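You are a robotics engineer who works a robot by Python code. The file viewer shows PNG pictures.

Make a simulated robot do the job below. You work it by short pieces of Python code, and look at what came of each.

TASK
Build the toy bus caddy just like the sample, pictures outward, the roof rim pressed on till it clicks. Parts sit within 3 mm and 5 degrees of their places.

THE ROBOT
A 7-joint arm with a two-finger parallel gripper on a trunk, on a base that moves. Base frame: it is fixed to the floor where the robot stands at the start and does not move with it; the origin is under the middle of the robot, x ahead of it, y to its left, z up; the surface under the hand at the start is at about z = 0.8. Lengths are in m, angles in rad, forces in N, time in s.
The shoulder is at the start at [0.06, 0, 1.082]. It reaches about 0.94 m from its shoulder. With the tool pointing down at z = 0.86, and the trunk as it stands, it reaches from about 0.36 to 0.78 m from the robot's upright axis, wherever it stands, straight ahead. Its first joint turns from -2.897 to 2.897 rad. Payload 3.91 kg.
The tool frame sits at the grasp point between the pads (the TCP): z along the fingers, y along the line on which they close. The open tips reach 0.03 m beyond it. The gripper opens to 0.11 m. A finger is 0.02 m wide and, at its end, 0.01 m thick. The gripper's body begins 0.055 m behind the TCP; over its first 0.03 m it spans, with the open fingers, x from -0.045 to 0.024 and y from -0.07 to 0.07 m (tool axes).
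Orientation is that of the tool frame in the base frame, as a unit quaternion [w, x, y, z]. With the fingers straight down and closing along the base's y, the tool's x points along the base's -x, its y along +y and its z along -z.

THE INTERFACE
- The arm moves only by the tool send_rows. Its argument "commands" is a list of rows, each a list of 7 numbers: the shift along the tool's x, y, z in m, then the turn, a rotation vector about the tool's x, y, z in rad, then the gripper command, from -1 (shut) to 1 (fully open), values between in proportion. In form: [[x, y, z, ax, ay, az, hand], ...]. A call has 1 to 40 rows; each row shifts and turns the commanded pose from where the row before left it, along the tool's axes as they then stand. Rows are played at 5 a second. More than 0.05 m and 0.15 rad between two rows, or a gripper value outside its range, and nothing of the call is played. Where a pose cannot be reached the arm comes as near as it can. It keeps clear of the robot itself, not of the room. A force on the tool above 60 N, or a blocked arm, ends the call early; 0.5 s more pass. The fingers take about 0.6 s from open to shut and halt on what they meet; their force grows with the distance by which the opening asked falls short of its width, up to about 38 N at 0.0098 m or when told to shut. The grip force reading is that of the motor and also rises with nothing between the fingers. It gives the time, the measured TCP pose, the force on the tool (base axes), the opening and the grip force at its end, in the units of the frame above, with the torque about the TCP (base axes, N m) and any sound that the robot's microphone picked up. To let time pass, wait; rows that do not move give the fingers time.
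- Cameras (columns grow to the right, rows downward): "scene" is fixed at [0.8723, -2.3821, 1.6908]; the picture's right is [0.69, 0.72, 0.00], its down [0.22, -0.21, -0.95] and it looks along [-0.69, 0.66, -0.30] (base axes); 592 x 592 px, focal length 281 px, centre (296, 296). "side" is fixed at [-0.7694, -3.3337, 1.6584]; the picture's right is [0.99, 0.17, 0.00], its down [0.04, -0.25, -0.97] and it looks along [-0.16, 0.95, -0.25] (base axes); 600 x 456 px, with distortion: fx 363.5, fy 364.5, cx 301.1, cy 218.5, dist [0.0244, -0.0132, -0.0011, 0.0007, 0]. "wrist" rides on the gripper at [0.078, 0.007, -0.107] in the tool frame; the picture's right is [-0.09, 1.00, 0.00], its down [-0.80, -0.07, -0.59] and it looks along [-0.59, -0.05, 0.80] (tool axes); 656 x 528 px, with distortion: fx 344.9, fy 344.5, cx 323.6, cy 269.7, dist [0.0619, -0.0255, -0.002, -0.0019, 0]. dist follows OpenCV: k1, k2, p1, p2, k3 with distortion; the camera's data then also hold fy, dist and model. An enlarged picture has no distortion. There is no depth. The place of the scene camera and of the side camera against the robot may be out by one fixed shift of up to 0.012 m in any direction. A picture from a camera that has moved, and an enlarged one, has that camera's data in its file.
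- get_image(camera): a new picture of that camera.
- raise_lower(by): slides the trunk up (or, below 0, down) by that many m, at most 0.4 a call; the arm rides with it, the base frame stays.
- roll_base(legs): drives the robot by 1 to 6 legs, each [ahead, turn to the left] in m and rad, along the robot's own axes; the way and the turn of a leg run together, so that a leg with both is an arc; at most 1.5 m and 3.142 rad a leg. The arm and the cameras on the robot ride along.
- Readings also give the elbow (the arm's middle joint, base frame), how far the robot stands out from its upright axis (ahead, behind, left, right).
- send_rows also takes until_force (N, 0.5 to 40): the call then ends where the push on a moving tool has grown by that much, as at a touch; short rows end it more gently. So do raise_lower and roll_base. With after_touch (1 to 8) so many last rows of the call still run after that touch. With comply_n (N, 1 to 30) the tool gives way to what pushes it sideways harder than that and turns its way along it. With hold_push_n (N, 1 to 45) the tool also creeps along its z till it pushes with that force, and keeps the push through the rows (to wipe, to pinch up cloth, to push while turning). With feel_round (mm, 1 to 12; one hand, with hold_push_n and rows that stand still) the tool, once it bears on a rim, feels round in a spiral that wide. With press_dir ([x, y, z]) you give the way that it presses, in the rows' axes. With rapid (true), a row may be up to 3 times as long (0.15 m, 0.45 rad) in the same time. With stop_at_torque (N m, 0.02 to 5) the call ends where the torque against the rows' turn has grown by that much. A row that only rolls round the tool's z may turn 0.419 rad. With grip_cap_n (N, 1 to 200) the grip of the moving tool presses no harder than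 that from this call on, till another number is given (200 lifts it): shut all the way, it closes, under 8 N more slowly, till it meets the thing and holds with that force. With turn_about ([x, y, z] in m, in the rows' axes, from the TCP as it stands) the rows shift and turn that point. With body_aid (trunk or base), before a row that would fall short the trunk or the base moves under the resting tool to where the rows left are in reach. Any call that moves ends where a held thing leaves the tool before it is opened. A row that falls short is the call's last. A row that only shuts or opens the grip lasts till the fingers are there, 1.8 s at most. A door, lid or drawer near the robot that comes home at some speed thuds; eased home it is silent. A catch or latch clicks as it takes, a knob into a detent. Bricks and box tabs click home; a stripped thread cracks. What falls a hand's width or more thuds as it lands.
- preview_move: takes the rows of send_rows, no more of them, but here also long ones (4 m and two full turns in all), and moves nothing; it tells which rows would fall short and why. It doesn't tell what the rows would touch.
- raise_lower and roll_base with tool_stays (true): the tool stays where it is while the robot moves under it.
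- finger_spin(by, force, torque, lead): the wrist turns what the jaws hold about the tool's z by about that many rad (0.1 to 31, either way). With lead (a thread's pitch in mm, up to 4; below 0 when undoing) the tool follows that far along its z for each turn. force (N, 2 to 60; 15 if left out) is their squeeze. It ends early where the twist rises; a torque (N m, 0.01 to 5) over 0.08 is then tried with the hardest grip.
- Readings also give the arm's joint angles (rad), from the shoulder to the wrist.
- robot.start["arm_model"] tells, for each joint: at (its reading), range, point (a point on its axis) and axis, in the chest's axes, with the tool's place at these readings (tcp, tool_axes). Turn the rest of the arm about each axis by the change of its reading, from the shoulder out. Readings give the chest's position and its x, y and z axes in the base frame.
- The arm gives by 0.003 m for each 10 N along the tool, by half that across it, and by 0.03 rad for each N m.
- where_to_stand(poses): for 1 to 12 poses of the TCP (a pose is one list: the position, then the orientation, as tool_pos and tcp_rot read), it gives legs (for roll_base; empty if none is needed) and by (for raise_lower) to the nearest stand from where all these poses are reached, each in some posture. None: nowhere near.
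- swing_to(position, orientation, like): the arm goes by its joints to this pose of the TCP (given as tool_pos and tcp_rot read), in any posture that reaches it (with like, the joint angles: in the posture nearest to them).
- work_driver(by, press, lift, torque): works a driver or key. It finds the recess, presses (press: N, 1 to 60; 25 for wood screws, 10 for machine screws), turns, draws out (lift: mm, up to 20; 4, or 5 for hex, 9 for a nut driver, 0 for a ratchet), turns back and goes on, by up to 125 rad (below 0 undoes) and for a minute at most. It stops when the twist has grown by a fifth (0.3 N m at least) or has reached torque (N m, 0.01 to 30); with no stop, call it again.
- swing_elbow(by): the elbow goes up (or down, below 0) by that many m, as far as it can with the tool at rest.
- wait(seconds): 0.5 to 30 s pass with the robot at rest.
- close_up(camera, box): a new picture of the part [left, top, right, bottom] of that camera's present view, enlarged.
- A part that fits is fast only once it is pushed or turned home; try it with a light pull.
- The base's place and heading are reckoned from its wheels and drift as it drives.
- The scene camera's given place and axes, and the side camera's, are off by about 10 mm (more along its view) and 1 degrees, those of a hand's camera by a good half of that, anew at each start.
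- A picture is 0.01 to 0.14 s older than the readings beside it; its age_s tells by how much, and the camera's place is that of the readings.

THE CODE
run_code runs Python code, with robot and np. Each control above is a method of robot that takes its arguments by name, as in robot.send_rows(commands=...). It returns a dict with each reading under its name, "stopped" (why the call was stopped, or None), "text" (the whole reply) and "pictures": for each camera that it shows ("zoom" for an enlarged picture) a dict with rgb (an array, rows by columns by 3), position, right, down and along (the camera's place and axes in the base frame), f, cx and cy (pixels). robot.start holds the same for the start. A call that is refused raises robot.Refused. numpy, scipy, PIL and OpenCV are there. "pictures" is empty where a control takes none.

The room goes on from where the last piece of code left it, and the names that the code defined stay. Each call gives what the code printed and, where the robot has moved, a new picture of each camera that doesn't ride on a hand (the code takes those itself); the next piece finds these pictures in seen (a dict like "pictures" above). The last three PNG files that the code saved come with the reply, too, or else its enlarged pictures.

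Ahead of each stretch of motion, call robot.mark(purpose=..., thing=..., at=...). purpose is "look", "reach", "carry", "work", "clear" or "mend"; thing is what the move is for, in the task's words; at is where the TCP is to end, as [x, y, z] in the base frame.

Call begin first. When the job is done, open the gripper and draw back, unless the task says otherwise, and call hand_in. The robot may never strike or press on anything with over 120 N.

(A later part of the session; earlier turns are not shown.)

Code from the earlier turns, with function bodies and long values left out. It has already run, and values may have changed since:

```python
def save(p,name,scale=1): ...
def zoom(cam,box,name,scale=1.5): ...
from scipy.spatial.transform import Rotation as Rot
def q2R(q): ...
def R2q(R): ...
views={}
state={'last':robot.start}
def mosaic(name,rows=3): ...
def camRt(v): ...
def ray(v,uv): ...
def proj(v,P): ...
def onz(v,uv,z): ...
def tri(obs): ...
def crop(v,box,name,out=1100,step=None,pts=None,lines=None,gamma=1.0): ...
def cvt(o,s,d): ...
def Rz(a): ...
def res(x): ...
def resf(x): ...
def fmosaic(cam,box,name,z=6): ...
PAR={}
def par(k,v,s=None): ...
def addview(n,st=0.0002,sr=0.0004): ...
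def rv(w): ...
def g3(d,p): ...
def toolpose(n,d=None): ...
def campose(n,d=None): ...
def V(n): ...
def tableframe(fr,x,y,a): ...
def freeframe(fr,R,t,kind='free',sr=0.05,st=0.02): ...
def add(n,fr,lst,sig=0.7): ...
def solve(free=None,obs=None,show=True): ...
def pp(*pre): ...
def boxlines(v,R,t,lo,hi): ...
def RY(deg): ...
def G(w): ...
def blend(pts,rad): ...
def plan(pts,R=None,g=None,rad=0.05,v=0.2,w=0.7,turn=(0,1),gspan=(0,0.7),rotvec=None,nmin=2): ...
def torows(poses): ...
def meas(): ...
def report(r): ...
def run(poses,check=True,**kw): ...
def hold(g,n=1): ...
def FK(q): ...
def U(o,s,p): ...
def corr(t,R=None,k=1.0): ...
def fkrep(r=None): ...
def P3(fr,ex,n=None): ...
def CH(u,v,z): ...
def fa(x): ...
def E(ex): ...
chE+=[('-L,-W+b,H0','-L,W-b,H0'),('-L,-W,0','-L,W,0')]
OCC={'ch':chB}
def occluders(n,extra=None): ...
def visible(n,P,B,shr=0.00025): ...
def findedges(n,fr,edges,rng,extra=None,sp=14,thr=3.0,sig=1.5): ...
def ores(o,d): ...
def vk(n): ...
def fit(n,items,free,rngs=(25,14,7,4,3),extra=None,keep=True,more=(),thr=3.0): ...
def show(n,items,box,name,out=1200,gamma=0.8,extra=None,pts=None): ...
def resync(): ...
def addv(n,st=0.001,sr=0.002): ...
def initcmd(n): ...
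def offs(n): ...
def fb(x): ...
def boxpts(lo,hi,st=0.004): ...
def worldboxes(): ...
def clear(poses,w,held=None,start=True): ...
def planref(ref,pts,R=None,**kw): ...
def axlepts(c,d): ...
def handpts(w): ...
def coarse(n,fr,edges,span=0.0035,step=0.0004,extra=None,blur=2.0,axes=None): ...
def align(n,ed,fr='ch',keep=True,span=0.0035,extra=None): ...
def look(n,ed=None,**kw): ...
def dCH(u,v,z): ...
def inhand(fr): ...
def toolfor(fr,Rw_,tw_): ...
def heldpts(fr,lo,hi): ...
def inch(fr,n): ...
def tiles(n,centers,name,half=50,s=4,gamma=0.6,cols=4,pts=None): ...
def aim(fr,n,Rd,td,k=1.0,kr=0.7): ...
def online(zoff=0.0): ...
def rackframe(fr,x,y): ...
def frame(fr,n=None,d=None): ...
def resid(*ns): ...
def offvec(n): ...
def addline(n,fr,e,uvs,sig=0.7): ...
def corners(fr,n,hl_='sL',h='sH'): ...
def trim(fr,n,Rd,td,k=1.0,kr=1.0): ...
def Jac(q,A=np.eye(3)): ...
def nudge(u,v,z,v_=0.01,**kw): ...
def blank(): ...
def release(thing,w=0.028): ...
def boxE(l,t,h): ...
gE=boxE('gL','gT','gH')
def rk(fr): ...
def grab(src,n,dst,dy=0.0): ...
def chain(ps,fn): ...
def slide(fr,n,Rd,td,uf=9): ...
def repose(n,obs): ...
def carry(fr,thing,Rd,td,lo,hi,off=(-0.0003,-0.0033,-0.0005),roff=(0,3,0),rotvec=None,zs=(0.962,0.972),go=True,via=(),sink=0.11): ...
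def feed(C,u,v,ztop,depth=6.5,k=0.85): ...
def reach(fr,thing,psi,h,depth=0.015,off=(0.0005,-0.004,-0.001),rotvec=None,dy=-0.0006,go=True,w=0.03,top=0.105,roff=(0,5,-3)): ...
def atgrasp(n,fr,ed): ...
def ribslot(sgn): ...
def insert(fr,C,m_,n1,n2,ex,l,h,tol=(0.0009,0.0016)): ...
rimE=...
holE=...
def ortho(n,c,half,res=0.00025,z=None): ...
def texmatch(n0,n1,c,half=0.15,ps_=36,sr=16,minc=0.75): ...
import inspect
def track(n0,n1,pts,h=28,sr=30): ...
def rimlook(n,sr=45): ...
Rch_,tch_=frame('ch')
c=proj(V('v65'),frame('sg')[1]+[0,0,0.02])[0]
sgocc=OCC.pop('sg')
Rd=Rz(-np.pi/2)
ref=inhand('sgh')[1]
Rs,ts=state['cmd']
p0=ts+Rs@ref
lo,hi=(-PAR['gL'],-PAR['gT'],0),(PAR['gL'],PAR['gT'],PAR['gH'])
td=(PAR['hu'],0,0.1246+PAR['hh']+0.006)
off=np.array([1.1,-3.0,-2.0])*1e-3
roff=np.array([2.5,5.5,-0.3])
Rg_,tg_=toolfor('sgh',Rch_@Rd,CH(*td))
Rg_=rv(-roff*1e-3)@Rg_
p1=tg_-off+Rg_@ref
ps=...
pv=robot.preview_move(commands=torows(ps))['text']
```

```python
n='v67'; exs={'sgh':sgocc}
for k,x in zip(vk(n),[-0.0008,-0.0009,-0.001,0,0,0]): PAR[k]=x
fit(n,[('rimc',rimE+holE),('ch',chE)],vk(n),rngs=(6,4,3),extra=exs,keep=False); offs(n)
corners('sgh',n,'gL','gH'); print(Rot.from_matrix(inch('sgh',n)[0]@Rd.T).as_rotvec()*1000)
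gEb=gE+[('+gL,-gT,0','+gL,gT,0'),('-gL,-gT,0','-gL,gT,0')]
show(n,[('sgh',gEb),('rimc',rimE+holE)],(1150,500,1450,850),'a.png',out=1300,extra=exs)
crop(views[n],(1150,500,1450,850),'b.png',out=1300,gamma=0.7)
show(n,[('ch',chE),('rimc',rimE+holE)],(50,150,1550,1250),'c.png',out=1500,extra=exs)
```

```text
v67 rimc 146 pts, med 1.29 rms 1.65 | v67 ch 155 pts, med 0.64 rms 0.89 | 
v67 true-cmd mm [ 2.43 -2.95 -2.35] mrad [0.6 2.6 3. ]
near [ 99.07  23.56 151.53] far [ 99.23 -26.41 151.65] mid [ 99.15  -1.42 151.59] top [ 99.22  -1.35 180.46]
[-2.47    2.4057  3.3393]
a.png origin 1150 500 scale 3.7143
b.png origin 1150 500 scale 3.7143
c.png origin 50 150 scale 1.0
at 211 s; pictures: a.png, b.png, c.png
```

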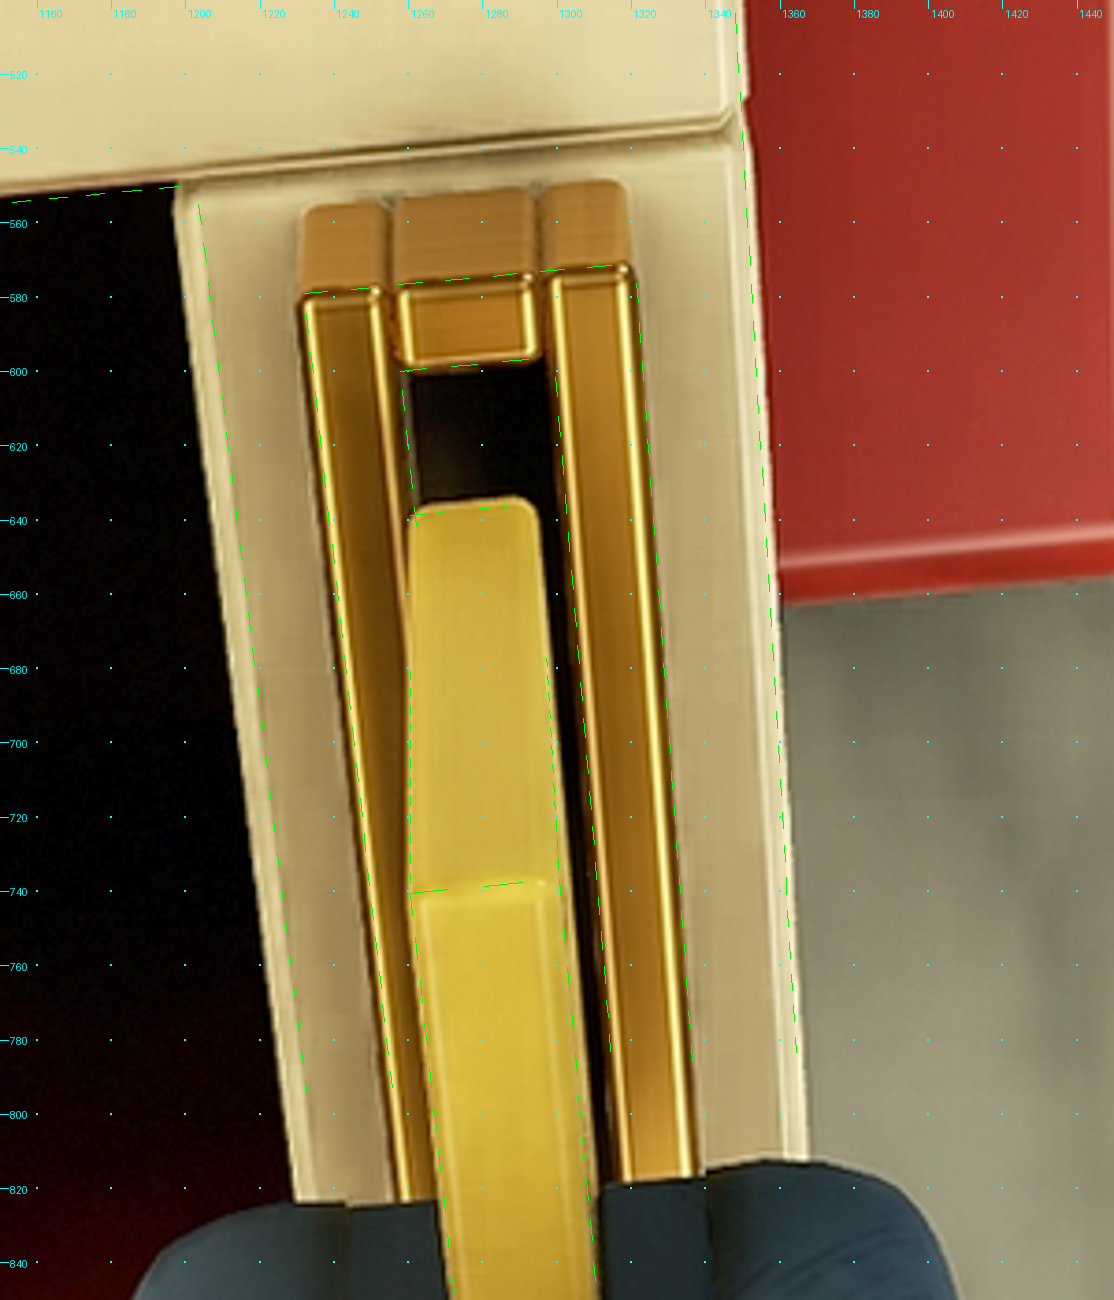

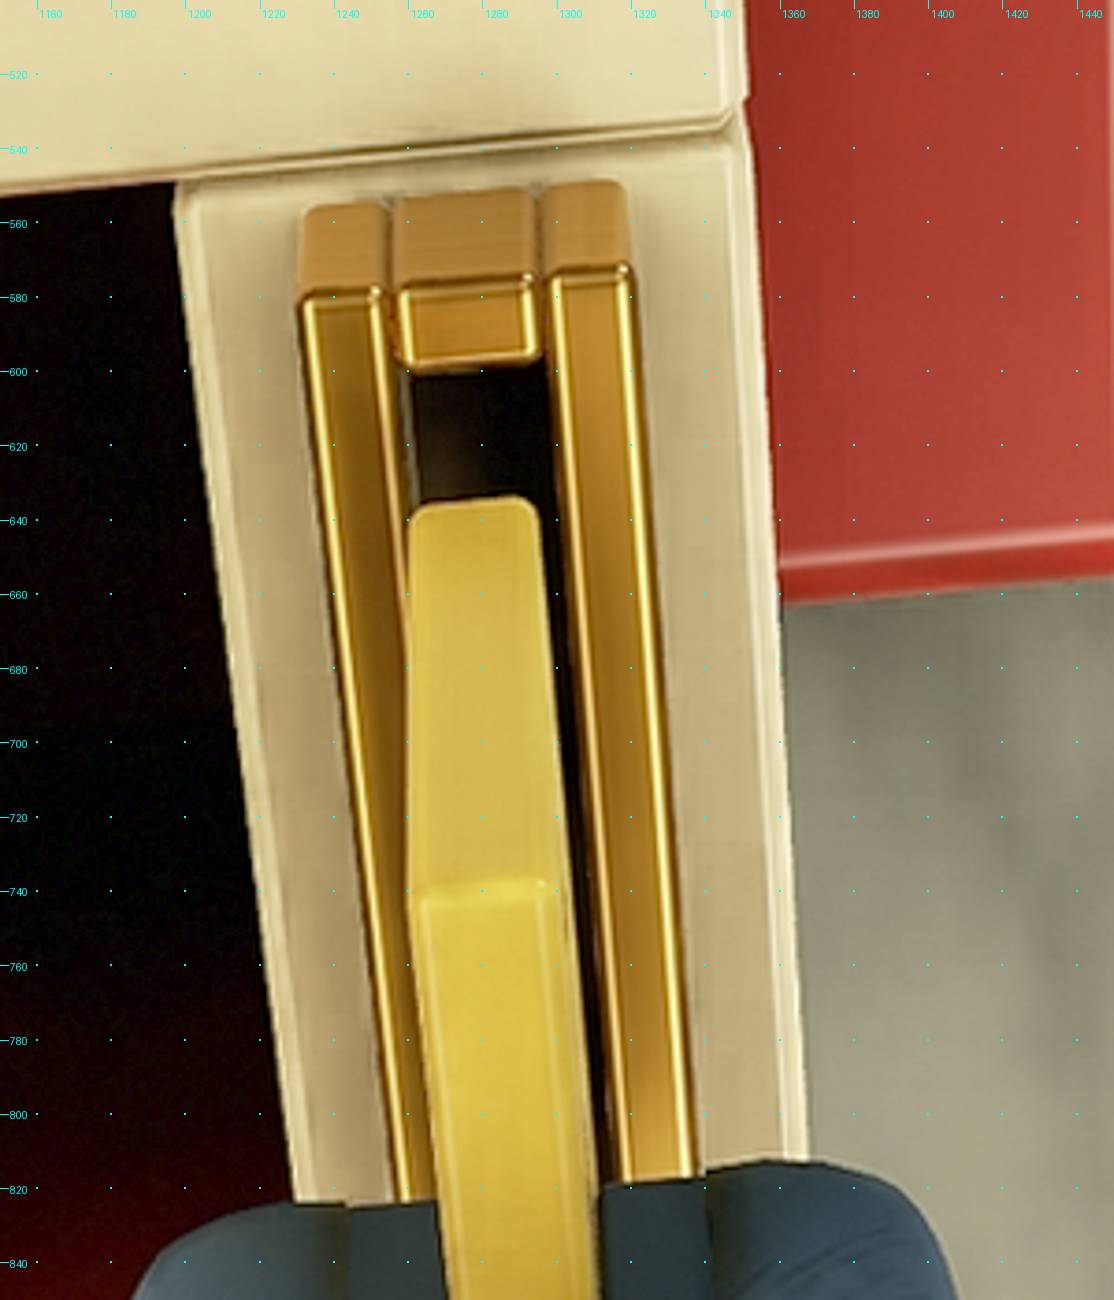

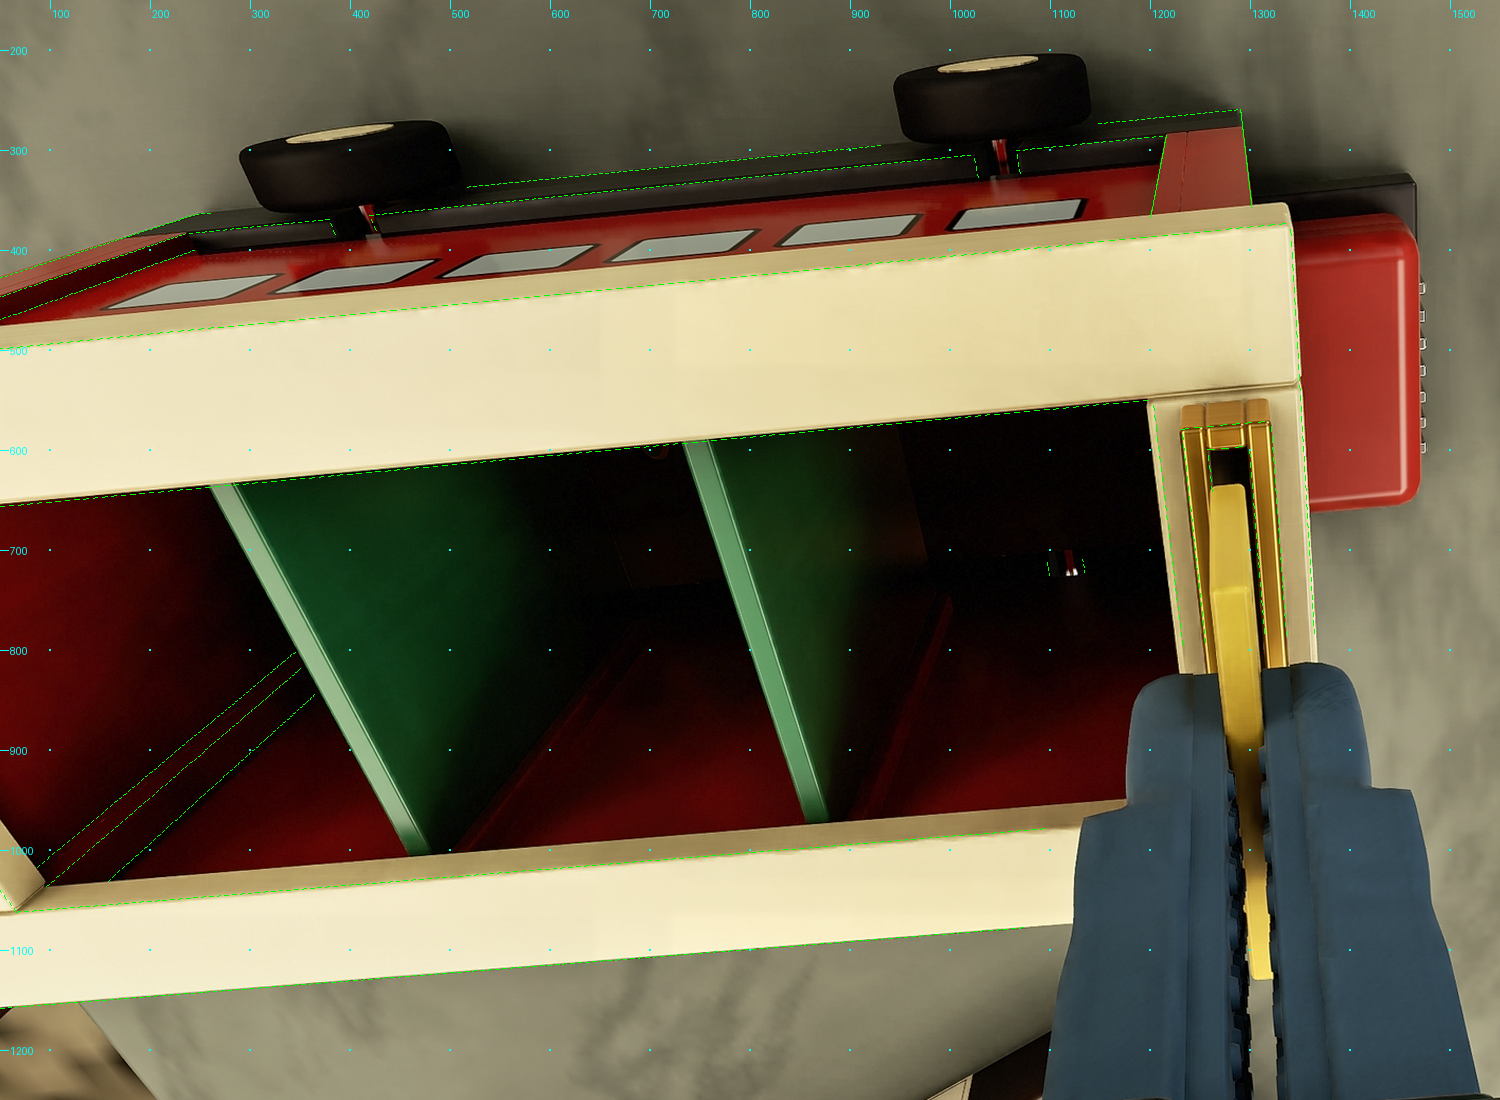

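```python
def signlook(n,fn='a.png'):
    mosaic(n); addv(n,0.001,0.002); initcmd(n)
    for c_ in 'xyz': PAR[f'{n}_r{c_}']=0.
    s=coarse(n,'rimc',rimE+holE,span=0.0035,extra=exs)
    for i,c_ in enumerate('xyz'): PAR[f'{n}_t{c_}']-=float(s[i])
    fit(n,[('rimc',rimE+holE),('ch',chE)],vk(n),rngs=(7,5,4,3),extra=exs,keep=False); offs(n)
    corners('sgh',n,'gL','gH'); print(Rot.from_matrix(inch('sgh',n)[0]@Rd.T).as_rotvec()*1000)
    show(n,[('sgh',gEb),('rimc',rimE+holE),('ch',chE)],(950,230,1550,880),fn,out=1300,extra=exs)
r=nudge(0.2,1.4,-3.8)
signlook('v68')
```

```text
t 212.5 stop: None | meas [0.4101 0.1086 0.9941] m-c mm [ 1.29 -3.14 -0.25] rot mrad [3.2 3.9 2.3] read-m [ 1.23  0.19 -1.02] F [-0.2, -0.4, 0.1] T [0.01, -0.03, 0.01] w 0.0031 gf 37.9
    ["joints allow a turn about the tool's z of: [4.712, -2.793]"]
dq [  9.   5.   1.   8.   7. -12. -10.] ideal [  4.    4.7   2.7   7.5   5.6 -11.4  -6.9]
v68 rimc 120 pts, med 1.33 rms 1.72 | v68 ch 150 pts, med 0.63 rms 0.91 | 
v68 true-cmd mm [ 1.18 -3.6  -2.74] mrad [-1.3  2.4  2.4]
near [ 98.8   26.31 147.35] far [ 98.93 -23.66 147.47] mid [ 98.86   1.32 147.41] top [ 98.99   1.39 176.28]
[-2.3381  4.2574  2.741 ]
a.png origin 950 230 scale 2.0
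at 213 s; pictures: scene, side, a.png
```

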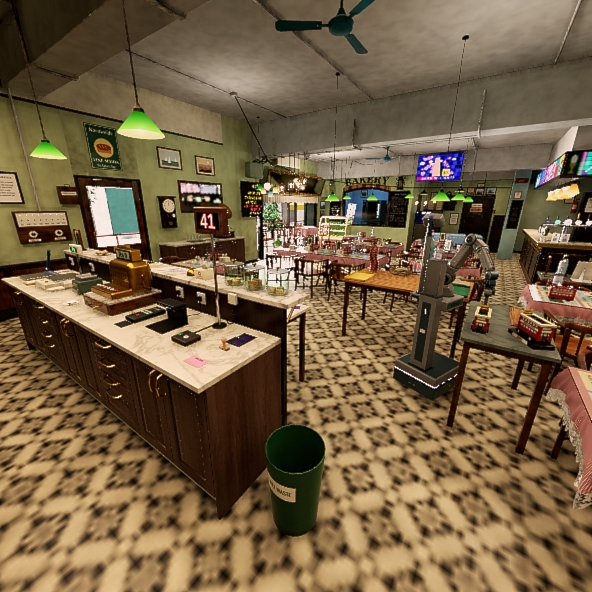

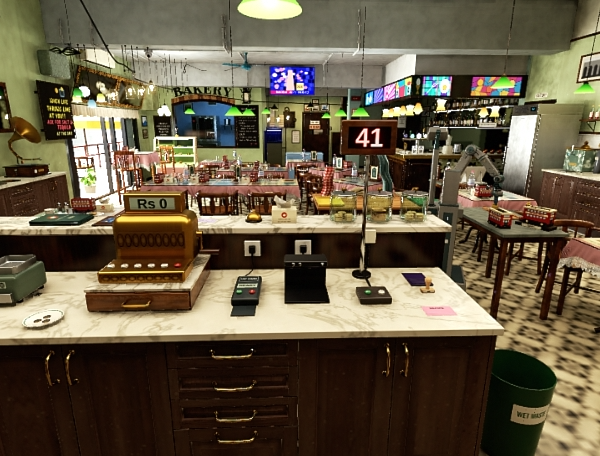

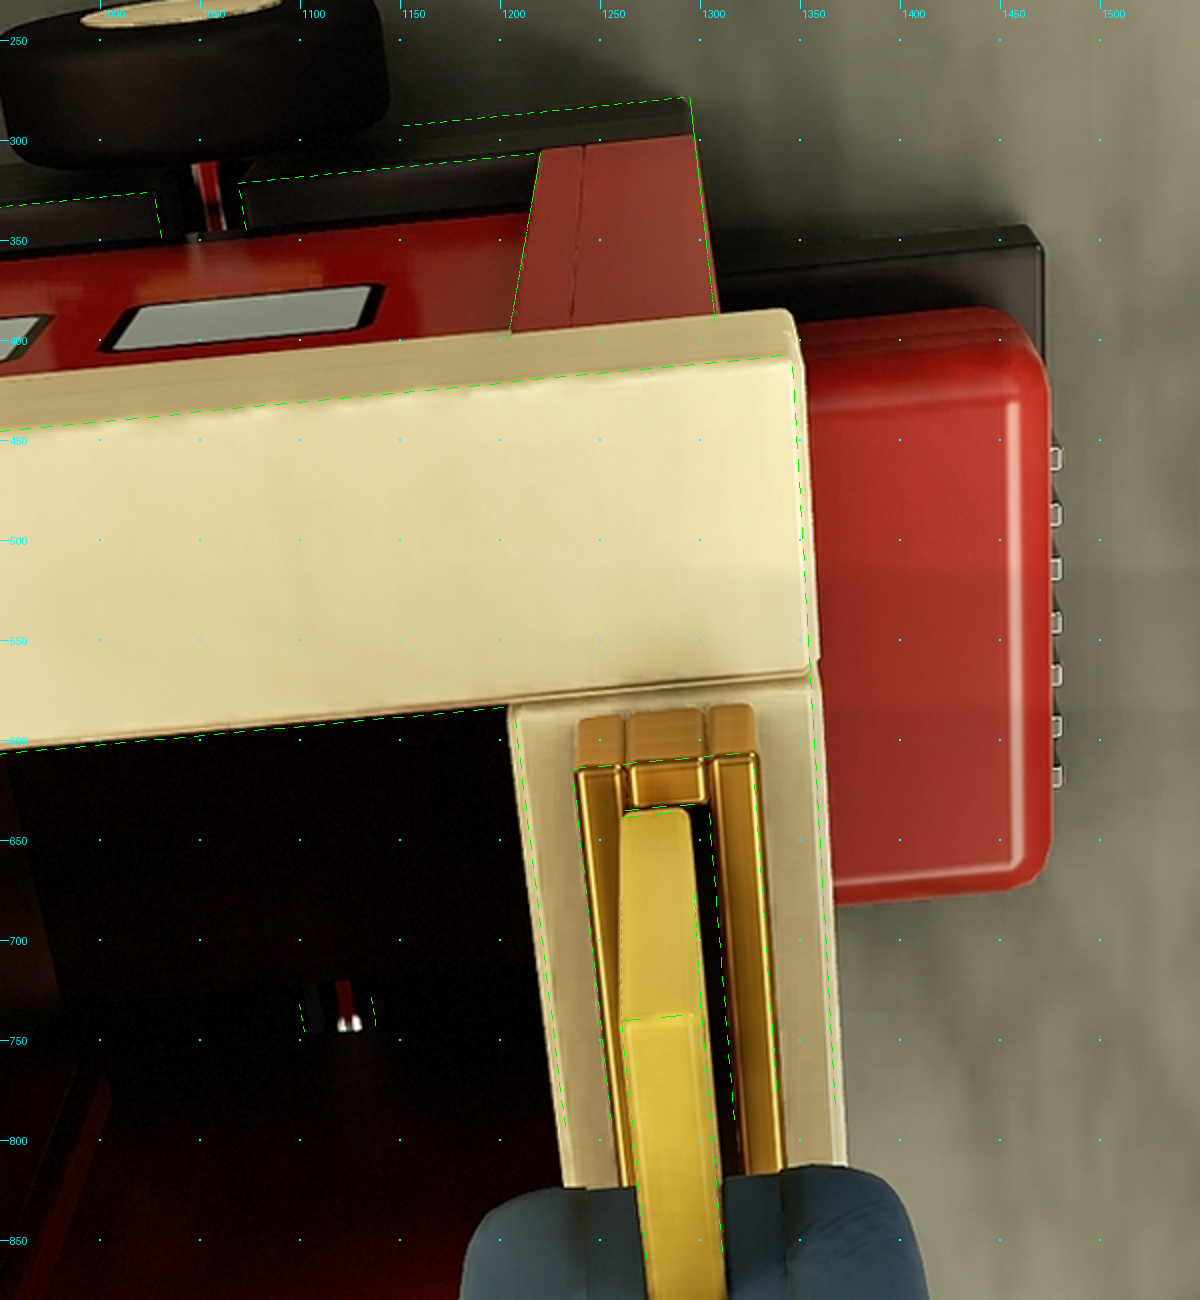

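```python
r=nudge(0.6,-1.0,-0.4)
signlook('v69')
```

```text
t 213.2 stop: None | meas [0.4113 0.1092 0.9936] m-c mm [ 1.65 -3.3  -0.32] rot mrad [1.6 3.4 4.8] read-m [-0.5   0.07 -0.95] F [0.6, 0.2, -0.8] T [0.02, 0.01, -0.05] w 0.0031 gf 38.3
    ["joints allow a turn about the tool's z of: [4.712, -2.793]"]
dq [-2.  0.  2. -1.  0.  0.  2.] ideal [-1.5  1.7  1.  -1.   1.  -0.5  1.9]
v69 rimc 138 pts, med 1.75 rms 1.81 | v69 ch 149 pts, med 0.68 rms 1.09 | 
v69 true-cmd mm [ 0.9  -3.4  -2.67] mrad [-4.   2.   2.1]
near [ 99.53  25.55 147.02] far [ 99.65 -24.41 147.13] mid [ 99.59   0.57 147.07] top [ 99.8    0.64 175.94]
[-2.2847  7.0625  2.4243]
a.png origin 950 230 scale 2.0
at 213 s; pictures: scene, side, a.png
```

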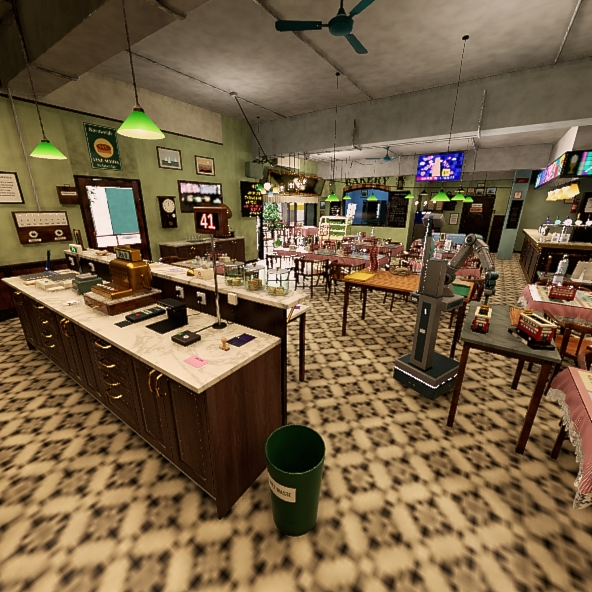

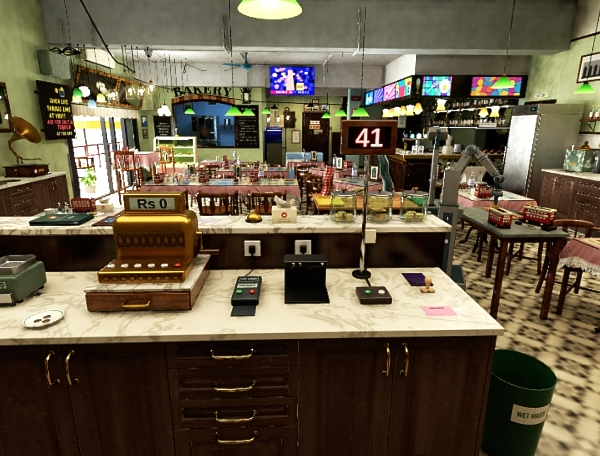

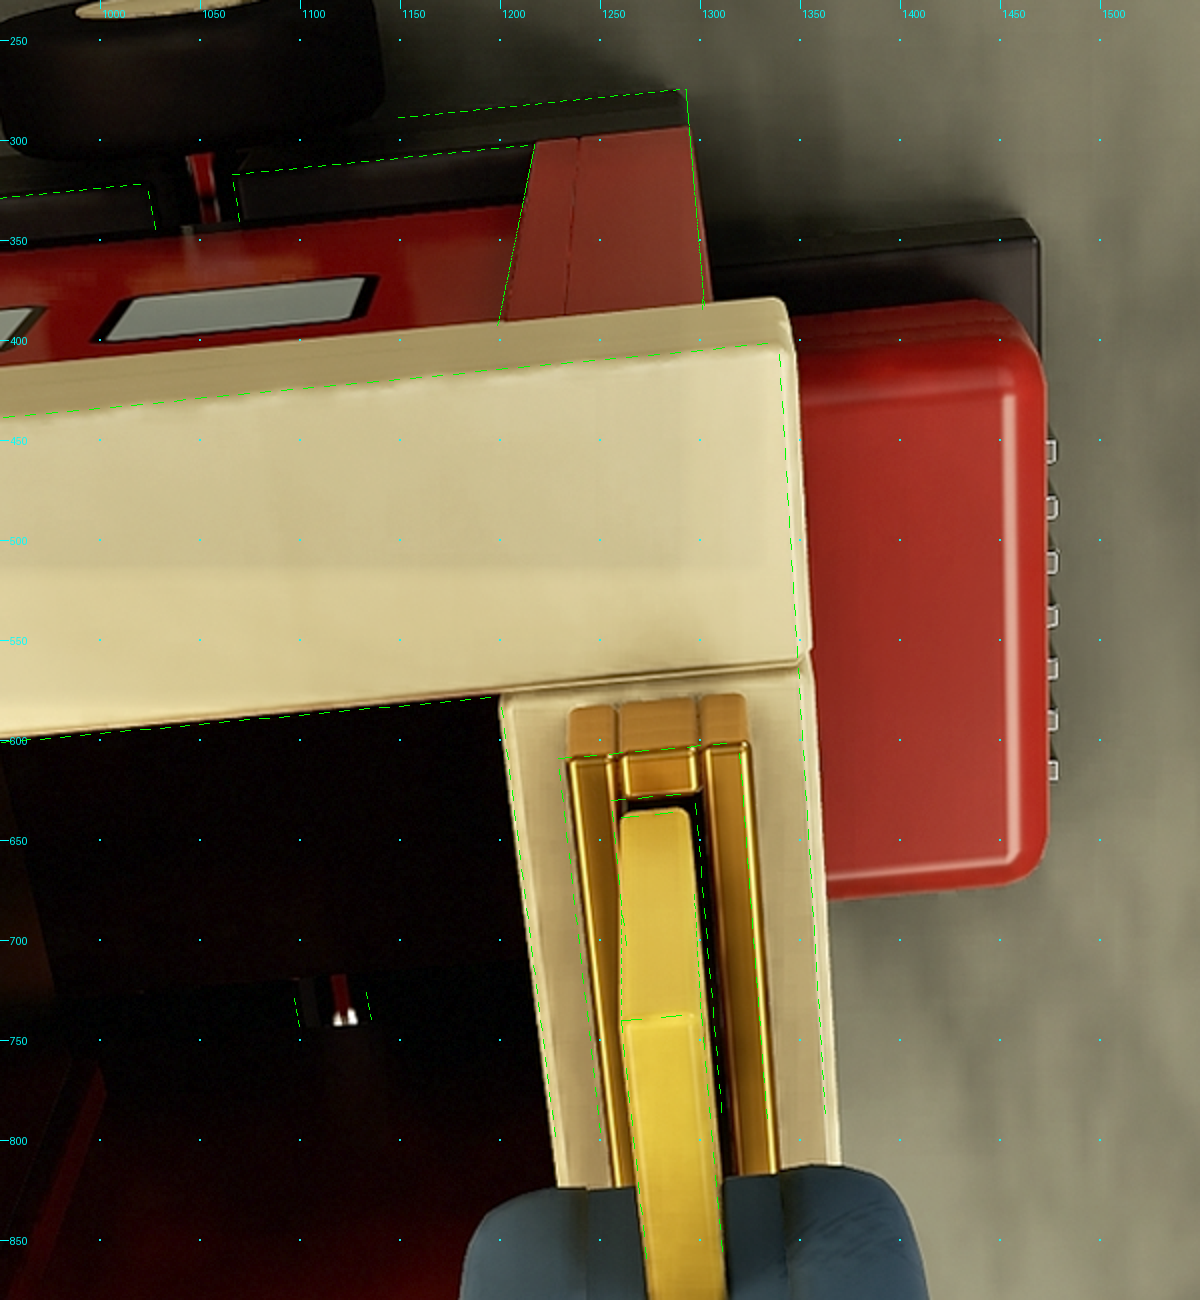

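```python
n='v69'
for k in ['rx','ry','rz']: pass
PAR['v69_ty']-=0.0001; PAR['v69_rx']+=0.003; PAR['v69_ty']-=0.0004
fit(n,[('rimc',holE),('ch',chE)],vk(n),rngs=(4,3,3),extra=exs,keep=False); offs(n)
corners('sgh',n,'gL','gH')
show(n,[('sgh',gEb),('rimc',holE)],(1200,560,1380,740),'a.png',out=1000,extra=exs,gamma=0.6)
```

```text
v69 rimc 39 pts, med 1.02 rms 1.33 | v69 ch 151 pts, med 0.54 rms 0.87 | 
v69 true-cmd mm [ 1.01 -4.17 -2.48] mrad [0.3 3.  2.9]
near [ 98.92  25.59 147.21] far [ 99.09 -24.38 147.31] mid [ 99.01   0.61 147.26] top [ 99.08   0.67 176.14]
a.png origin 1200 560 scale 5.5556
at 213 s; pictures: a.png
```

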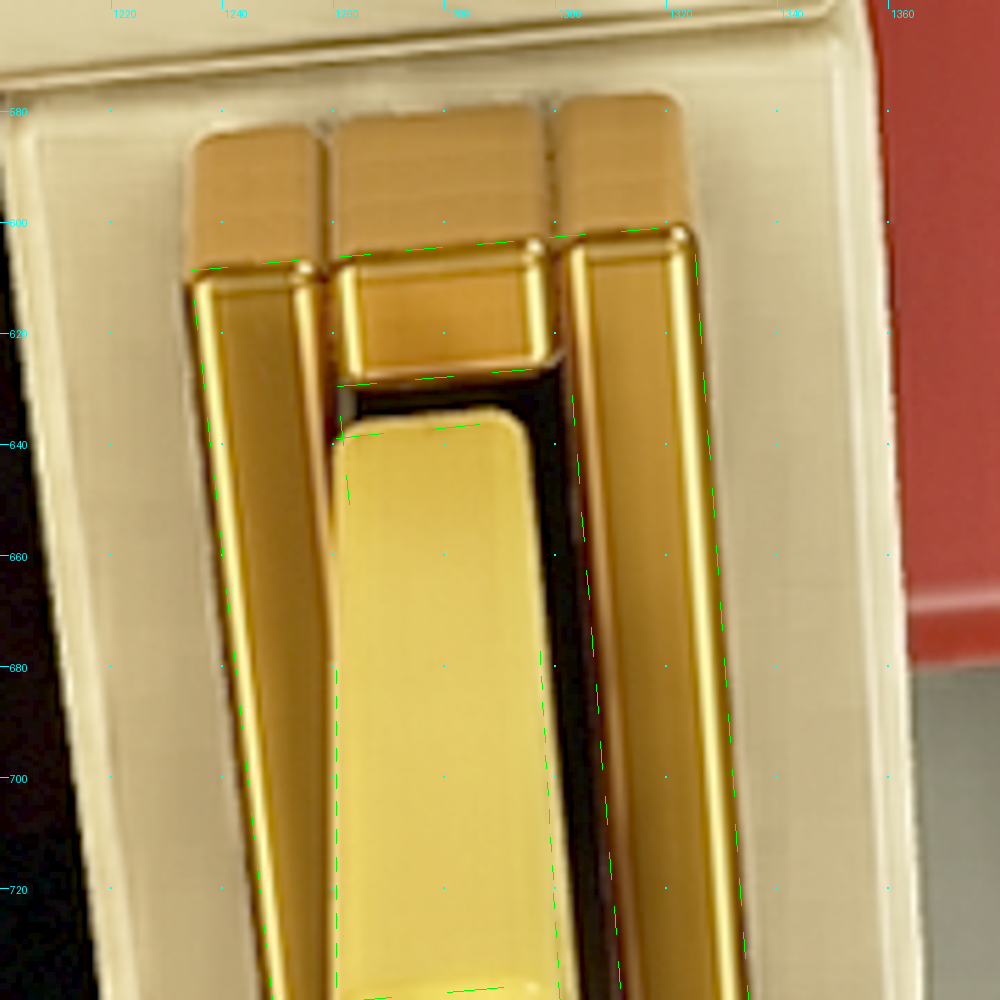

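```python
Rc,t_=state['cmd']; t_=t_.copy(); tS=t_.copy()
zs=[-0.3,-0.9,-1.8,-3.0,-4.6,-6.4,-8.0,-9.3,-10.3,-11.2]
ps=[(Rc,t_+dCH(0.5,-0.4,z),-1.0) for z in zs]
r=run(ps,check=False,until_force=3)
signlook('v70')
```

```text
t 215.4 stop: None | meas [0.4128 0.1094 0.9852] m-c mm [ 2.85 -3.73  2.39] rot mrad [1.5 4.5 2.8] read-m [-1.8   2.04 -1.26] F [0.2, 0.7, 2.5] T [-0.01, 0.0, -0.04] w 0.0031 gf 37.8
    ["joints allow a turn about the tool's z of: [4.712, -2.793]"]
v70 rimc 120 pts, med 1.59 rms 1.77 | v70 ch 143 pts, med 0.57 rms 1.0 | 
v70 true-cmd mm [ 1.66 -3.6  -0.72] mrad [-1.5  2.1  3.2]
near [ 99.78  24.43 137.76] far [ 99.95 -25.54 137.89] mid [ 99.87  -0.55 137.82] top [ 99.99  -0.48 166.69]
[-2.601   4.4917  3.4897]
a.png origin 950 230 scale 2.0
at 215 s; pictures: scene, side, a.png
```

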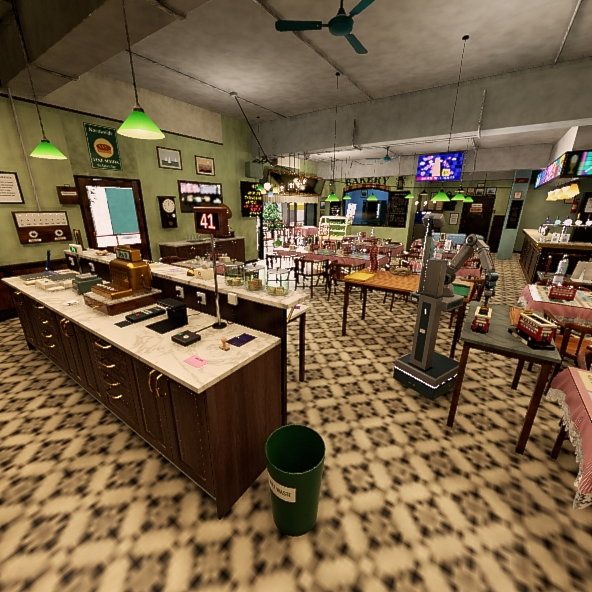

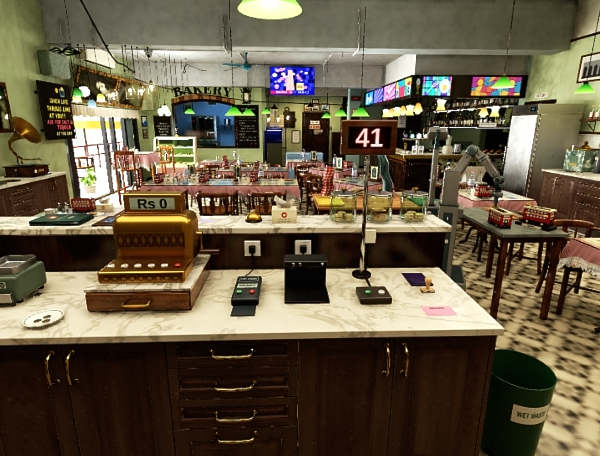

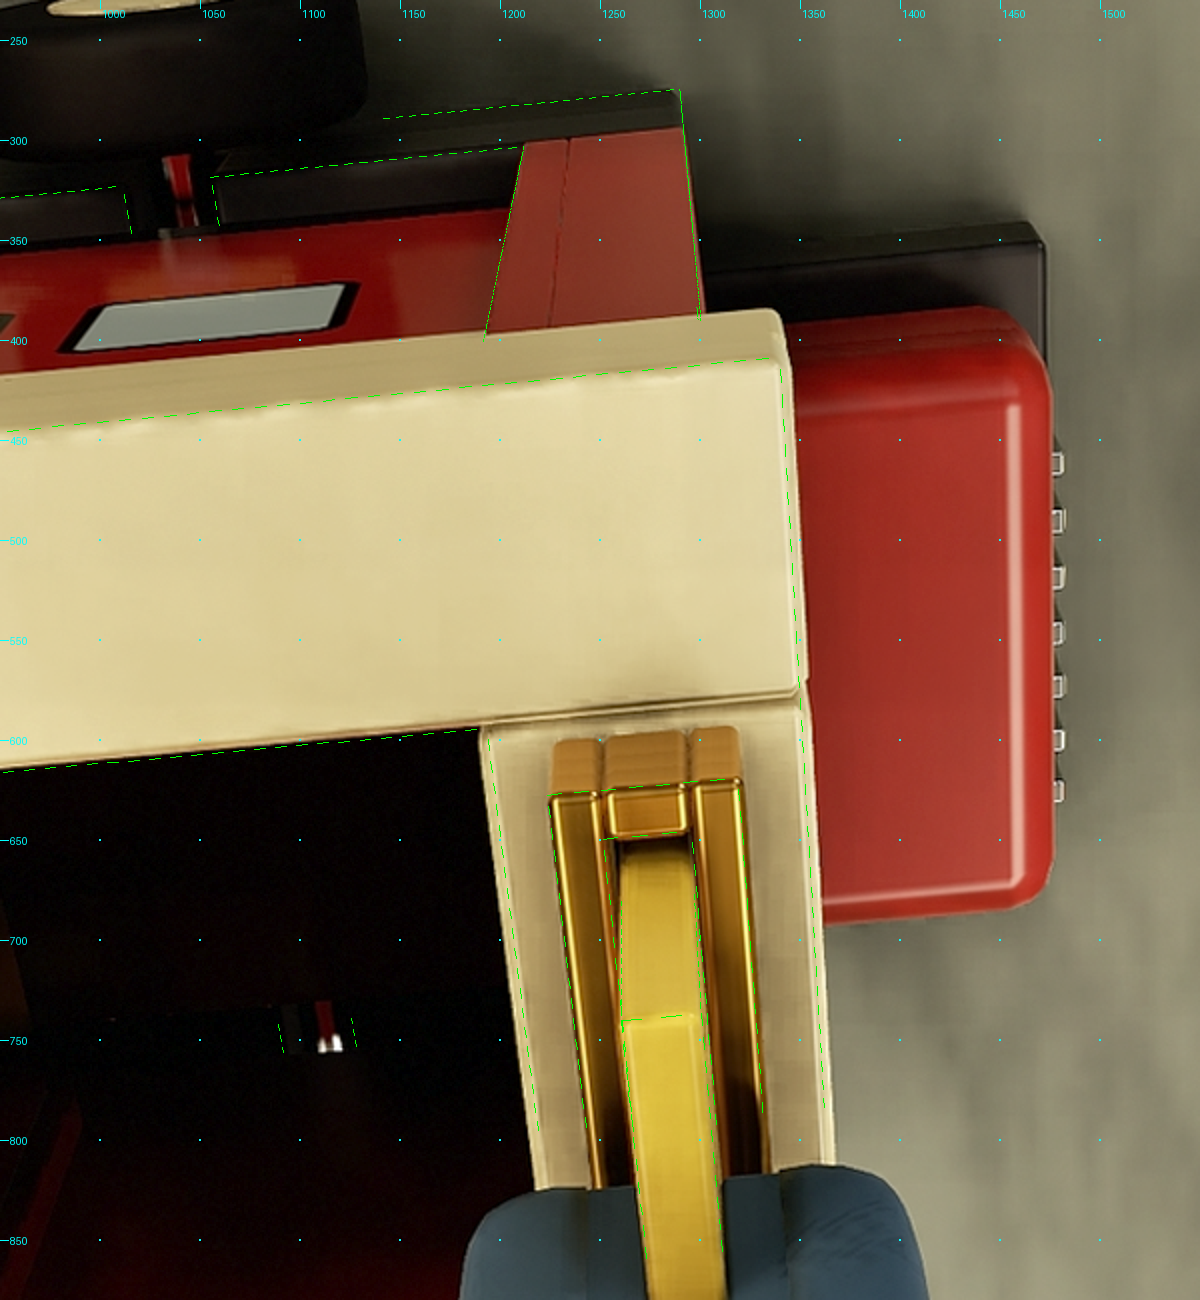

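```python
r=release('route sign',0.03)
Rs_,ts_=frame('sgh','v70'); freeframe('sgc',Rs_,ts_,'free',sr=0.05,st=0.001)
mosaic('v71'); n='v71'; addv(n,0.001,0.002); initcmd(n)
s=coarse(n,'rimc',rimE+holE,span=0.0035)
for i,c_ in enumerate('xyz'): PAR[f'{n}_t{c_}']-=float(s[i])
OCC['sgc']=sgocc
fit(n,[('rimc',rimE+holE),('ch',chE)],vk(n),rngs=(7,5,4,3),keep=False); offs(n)
fit(n,[('sgc',gE)],[f'sgc_{a}{b}' for a in 'tr' for b in 'xyz'],rngs=(7,5,3),keep=False)
corners('sgc',n,'gL','gH'); print(Rot.from_matrix(inch('sgc',n)[0]@Rd.T).as_rotvec()*57.3)
show(n,[('sgc',gE),('rimc',rimE+holE)],(1000,520,1600,1250),'a.png',out=1300)
```

```text
t 216.0 stop: None | meas [0.4118 0.1093 0.9831] m-c mm [ 1.81 -3.75  0.28] rot mrad [2.7 4.7 4.6] read-m [ 0.03 -0.04 -0.35] F [-0.5, 0.0, 0.3] T [0.0, -0.02, -0.02] w 0.0296 gf 0.1
    ['mean force: [0.47, -0.3, 0.41]', "joints allow a turn about the tool's z of: [4.712, -2.793]"]
v71 rimc 173 pts, med 0.69 rms 1.08 | v71 ch 66 pts, med 0.94 rms 1.46 | 
v71 true-cmd mm [ 3.68 -3.81  0.76] mrad [1.4 1.7 4. ]
v71 sgc 64 pts, med 0.55 rms 1.04 | 
near [ 99.81  24.9  145.32] far [ 99.77 -25.06 144.45] mid [ 99.79  -0.08 144.89] top [100.08  -0.58 173.75]
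[ 0.9924  0.5802 -0.0361]
a.png origin 1000 520 scale 1.7808
at 216 s; pictures: scene, side, a.png
```

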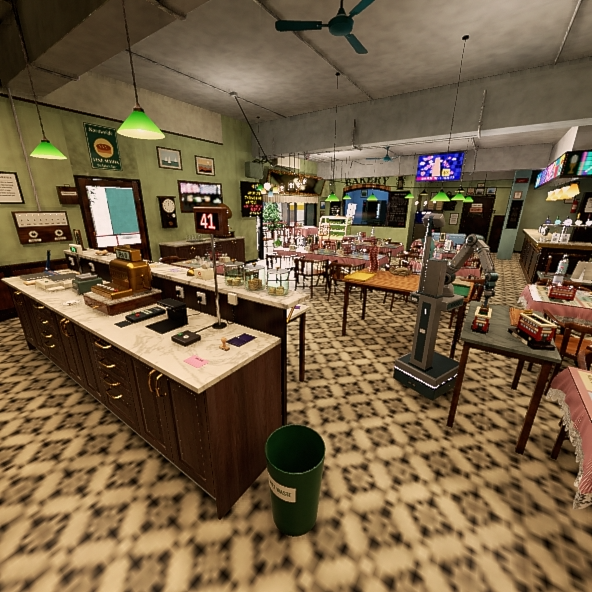

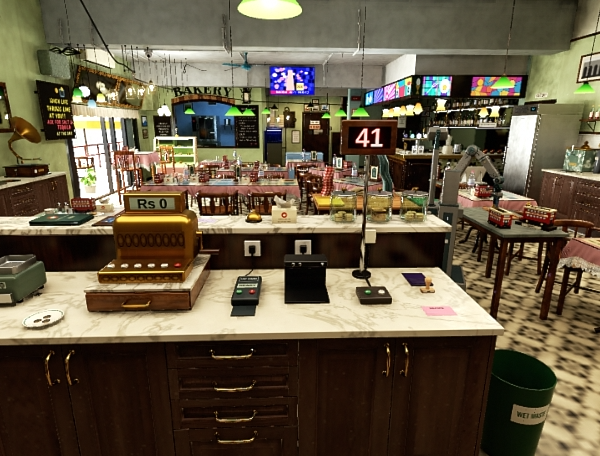

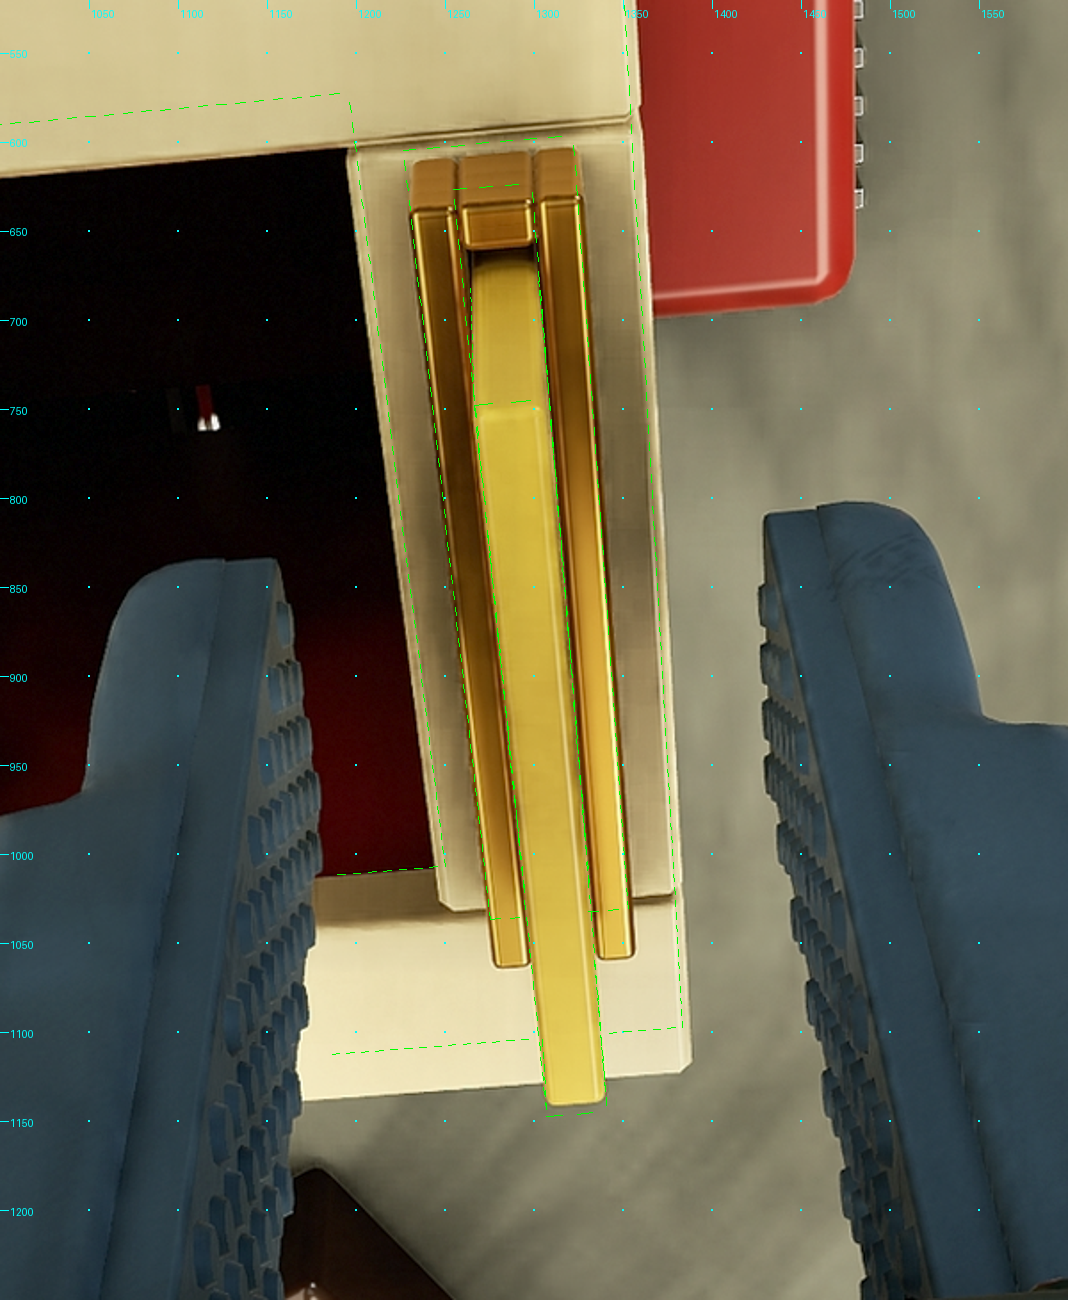

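```python
def setpose(n,dt,dr):
    Rc,tc=views[n]['cmd']
    for k in vk(n): PAR[k]=0.
    Rn,tn=toolpose(n); w=Rot.from_matrix(rv(np.array(dr)*1e-3)@Rc@Rn.T).as_rotvec(); d=tc+np.array(dt)*1e-3-tn
    for k,x in zip(vk(n),np.r_[d,w]): PAR[k]=float(x)
n='v71'; setpose(n,(1.3,-3.9,-2.3),(-1.5,2.1,3.2))
freeframe('sgc',Rs_,ts_,'free',sr=0.05,st=0.001)
fit(n,[('rimc',rimE+holE),('ch',chE)],vk(n),rngs=(7,5,4,3),keep=False); offs(n)
fit(n,[('sgc',gE)],[f'sgc_{a}{b}' for a in 'tr' for b in 'xyz'],rngs=(7,5,3),keep=False)
corners('sgc',n,'gL','gH'); print(Rot.from_matrix(inch('sgc',n)[0]@Rd.T).as_rotvec()*57.3)
show(n,[('sgc',gE),('rimc',rimE+holE)],(1000,520,1600,1250),'a.png',out=1100)
Rc,t_=state['cmd']
pe=np.array([0.40,0.145,1.12])
ps=plan([t_+[0,0,0.07],pe],Rc,1.0,rad=[0.035],v=0.17,gspan=(0.35,0.95))
clear(ps,0.03)
for p in ps: print(np.round(p[1],4),round(p[2],2))
print(robot.preview_move(commands=torows(ps))['text'])
```

```text
v71 rimc 216 pts, med 1.29 rms 1.61 | v71 ch 139 pts, med 0.61 rms 0.93 | 
v71 true-cmd mm [ 1.03 -4.39 -1.91] mrad [-0.7  2.3  3.5]
v71 sgc 72 pts, med 0.47 rms 0.9 | 
near [ 99.67  27.19 141.38] far [ 99.61 -22.75 139.68] mid [ 99.64   2.22 140.53] top [ 99.93   1.23 169.38]
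[ 1.9562  0.5709 -0.054 ]
a.png origin 1000 520 scale 1.5068
fing/ch: min 29.1 at row 0.0 of 7 [29, 30, 39, 60, 89, 119, 142, 156]
fing/ftc: min 24.7 at row 0.0 of 7 [24, 26, 36, 59, 89, 119, 143, 156]
fing/rimc: min 8.4 at row 0.0 of 7 [8, 10, 19, 42, 72, 102, 126, 139]
fing/sgc: min 9.1 at row 0.0 of 7 [9, 9, 9, 20, 48, 78, 102, 116]
[0.41   0.1131 0.9892] -0.45
[0.41   0.1131 1.0083] -0.45
[0.4095 0.1145 1.0386] -0.36
[0.4072 0.1219 1.0696] 0.18
[0.4034 0.1341 1.0971] 0.69
[0.4008 0.1423 1.1143] 1.0
[0.4   0.145 1.12 ] 1.0
every row is in reach
at 216 s; pictures: scene, side, a.png
```

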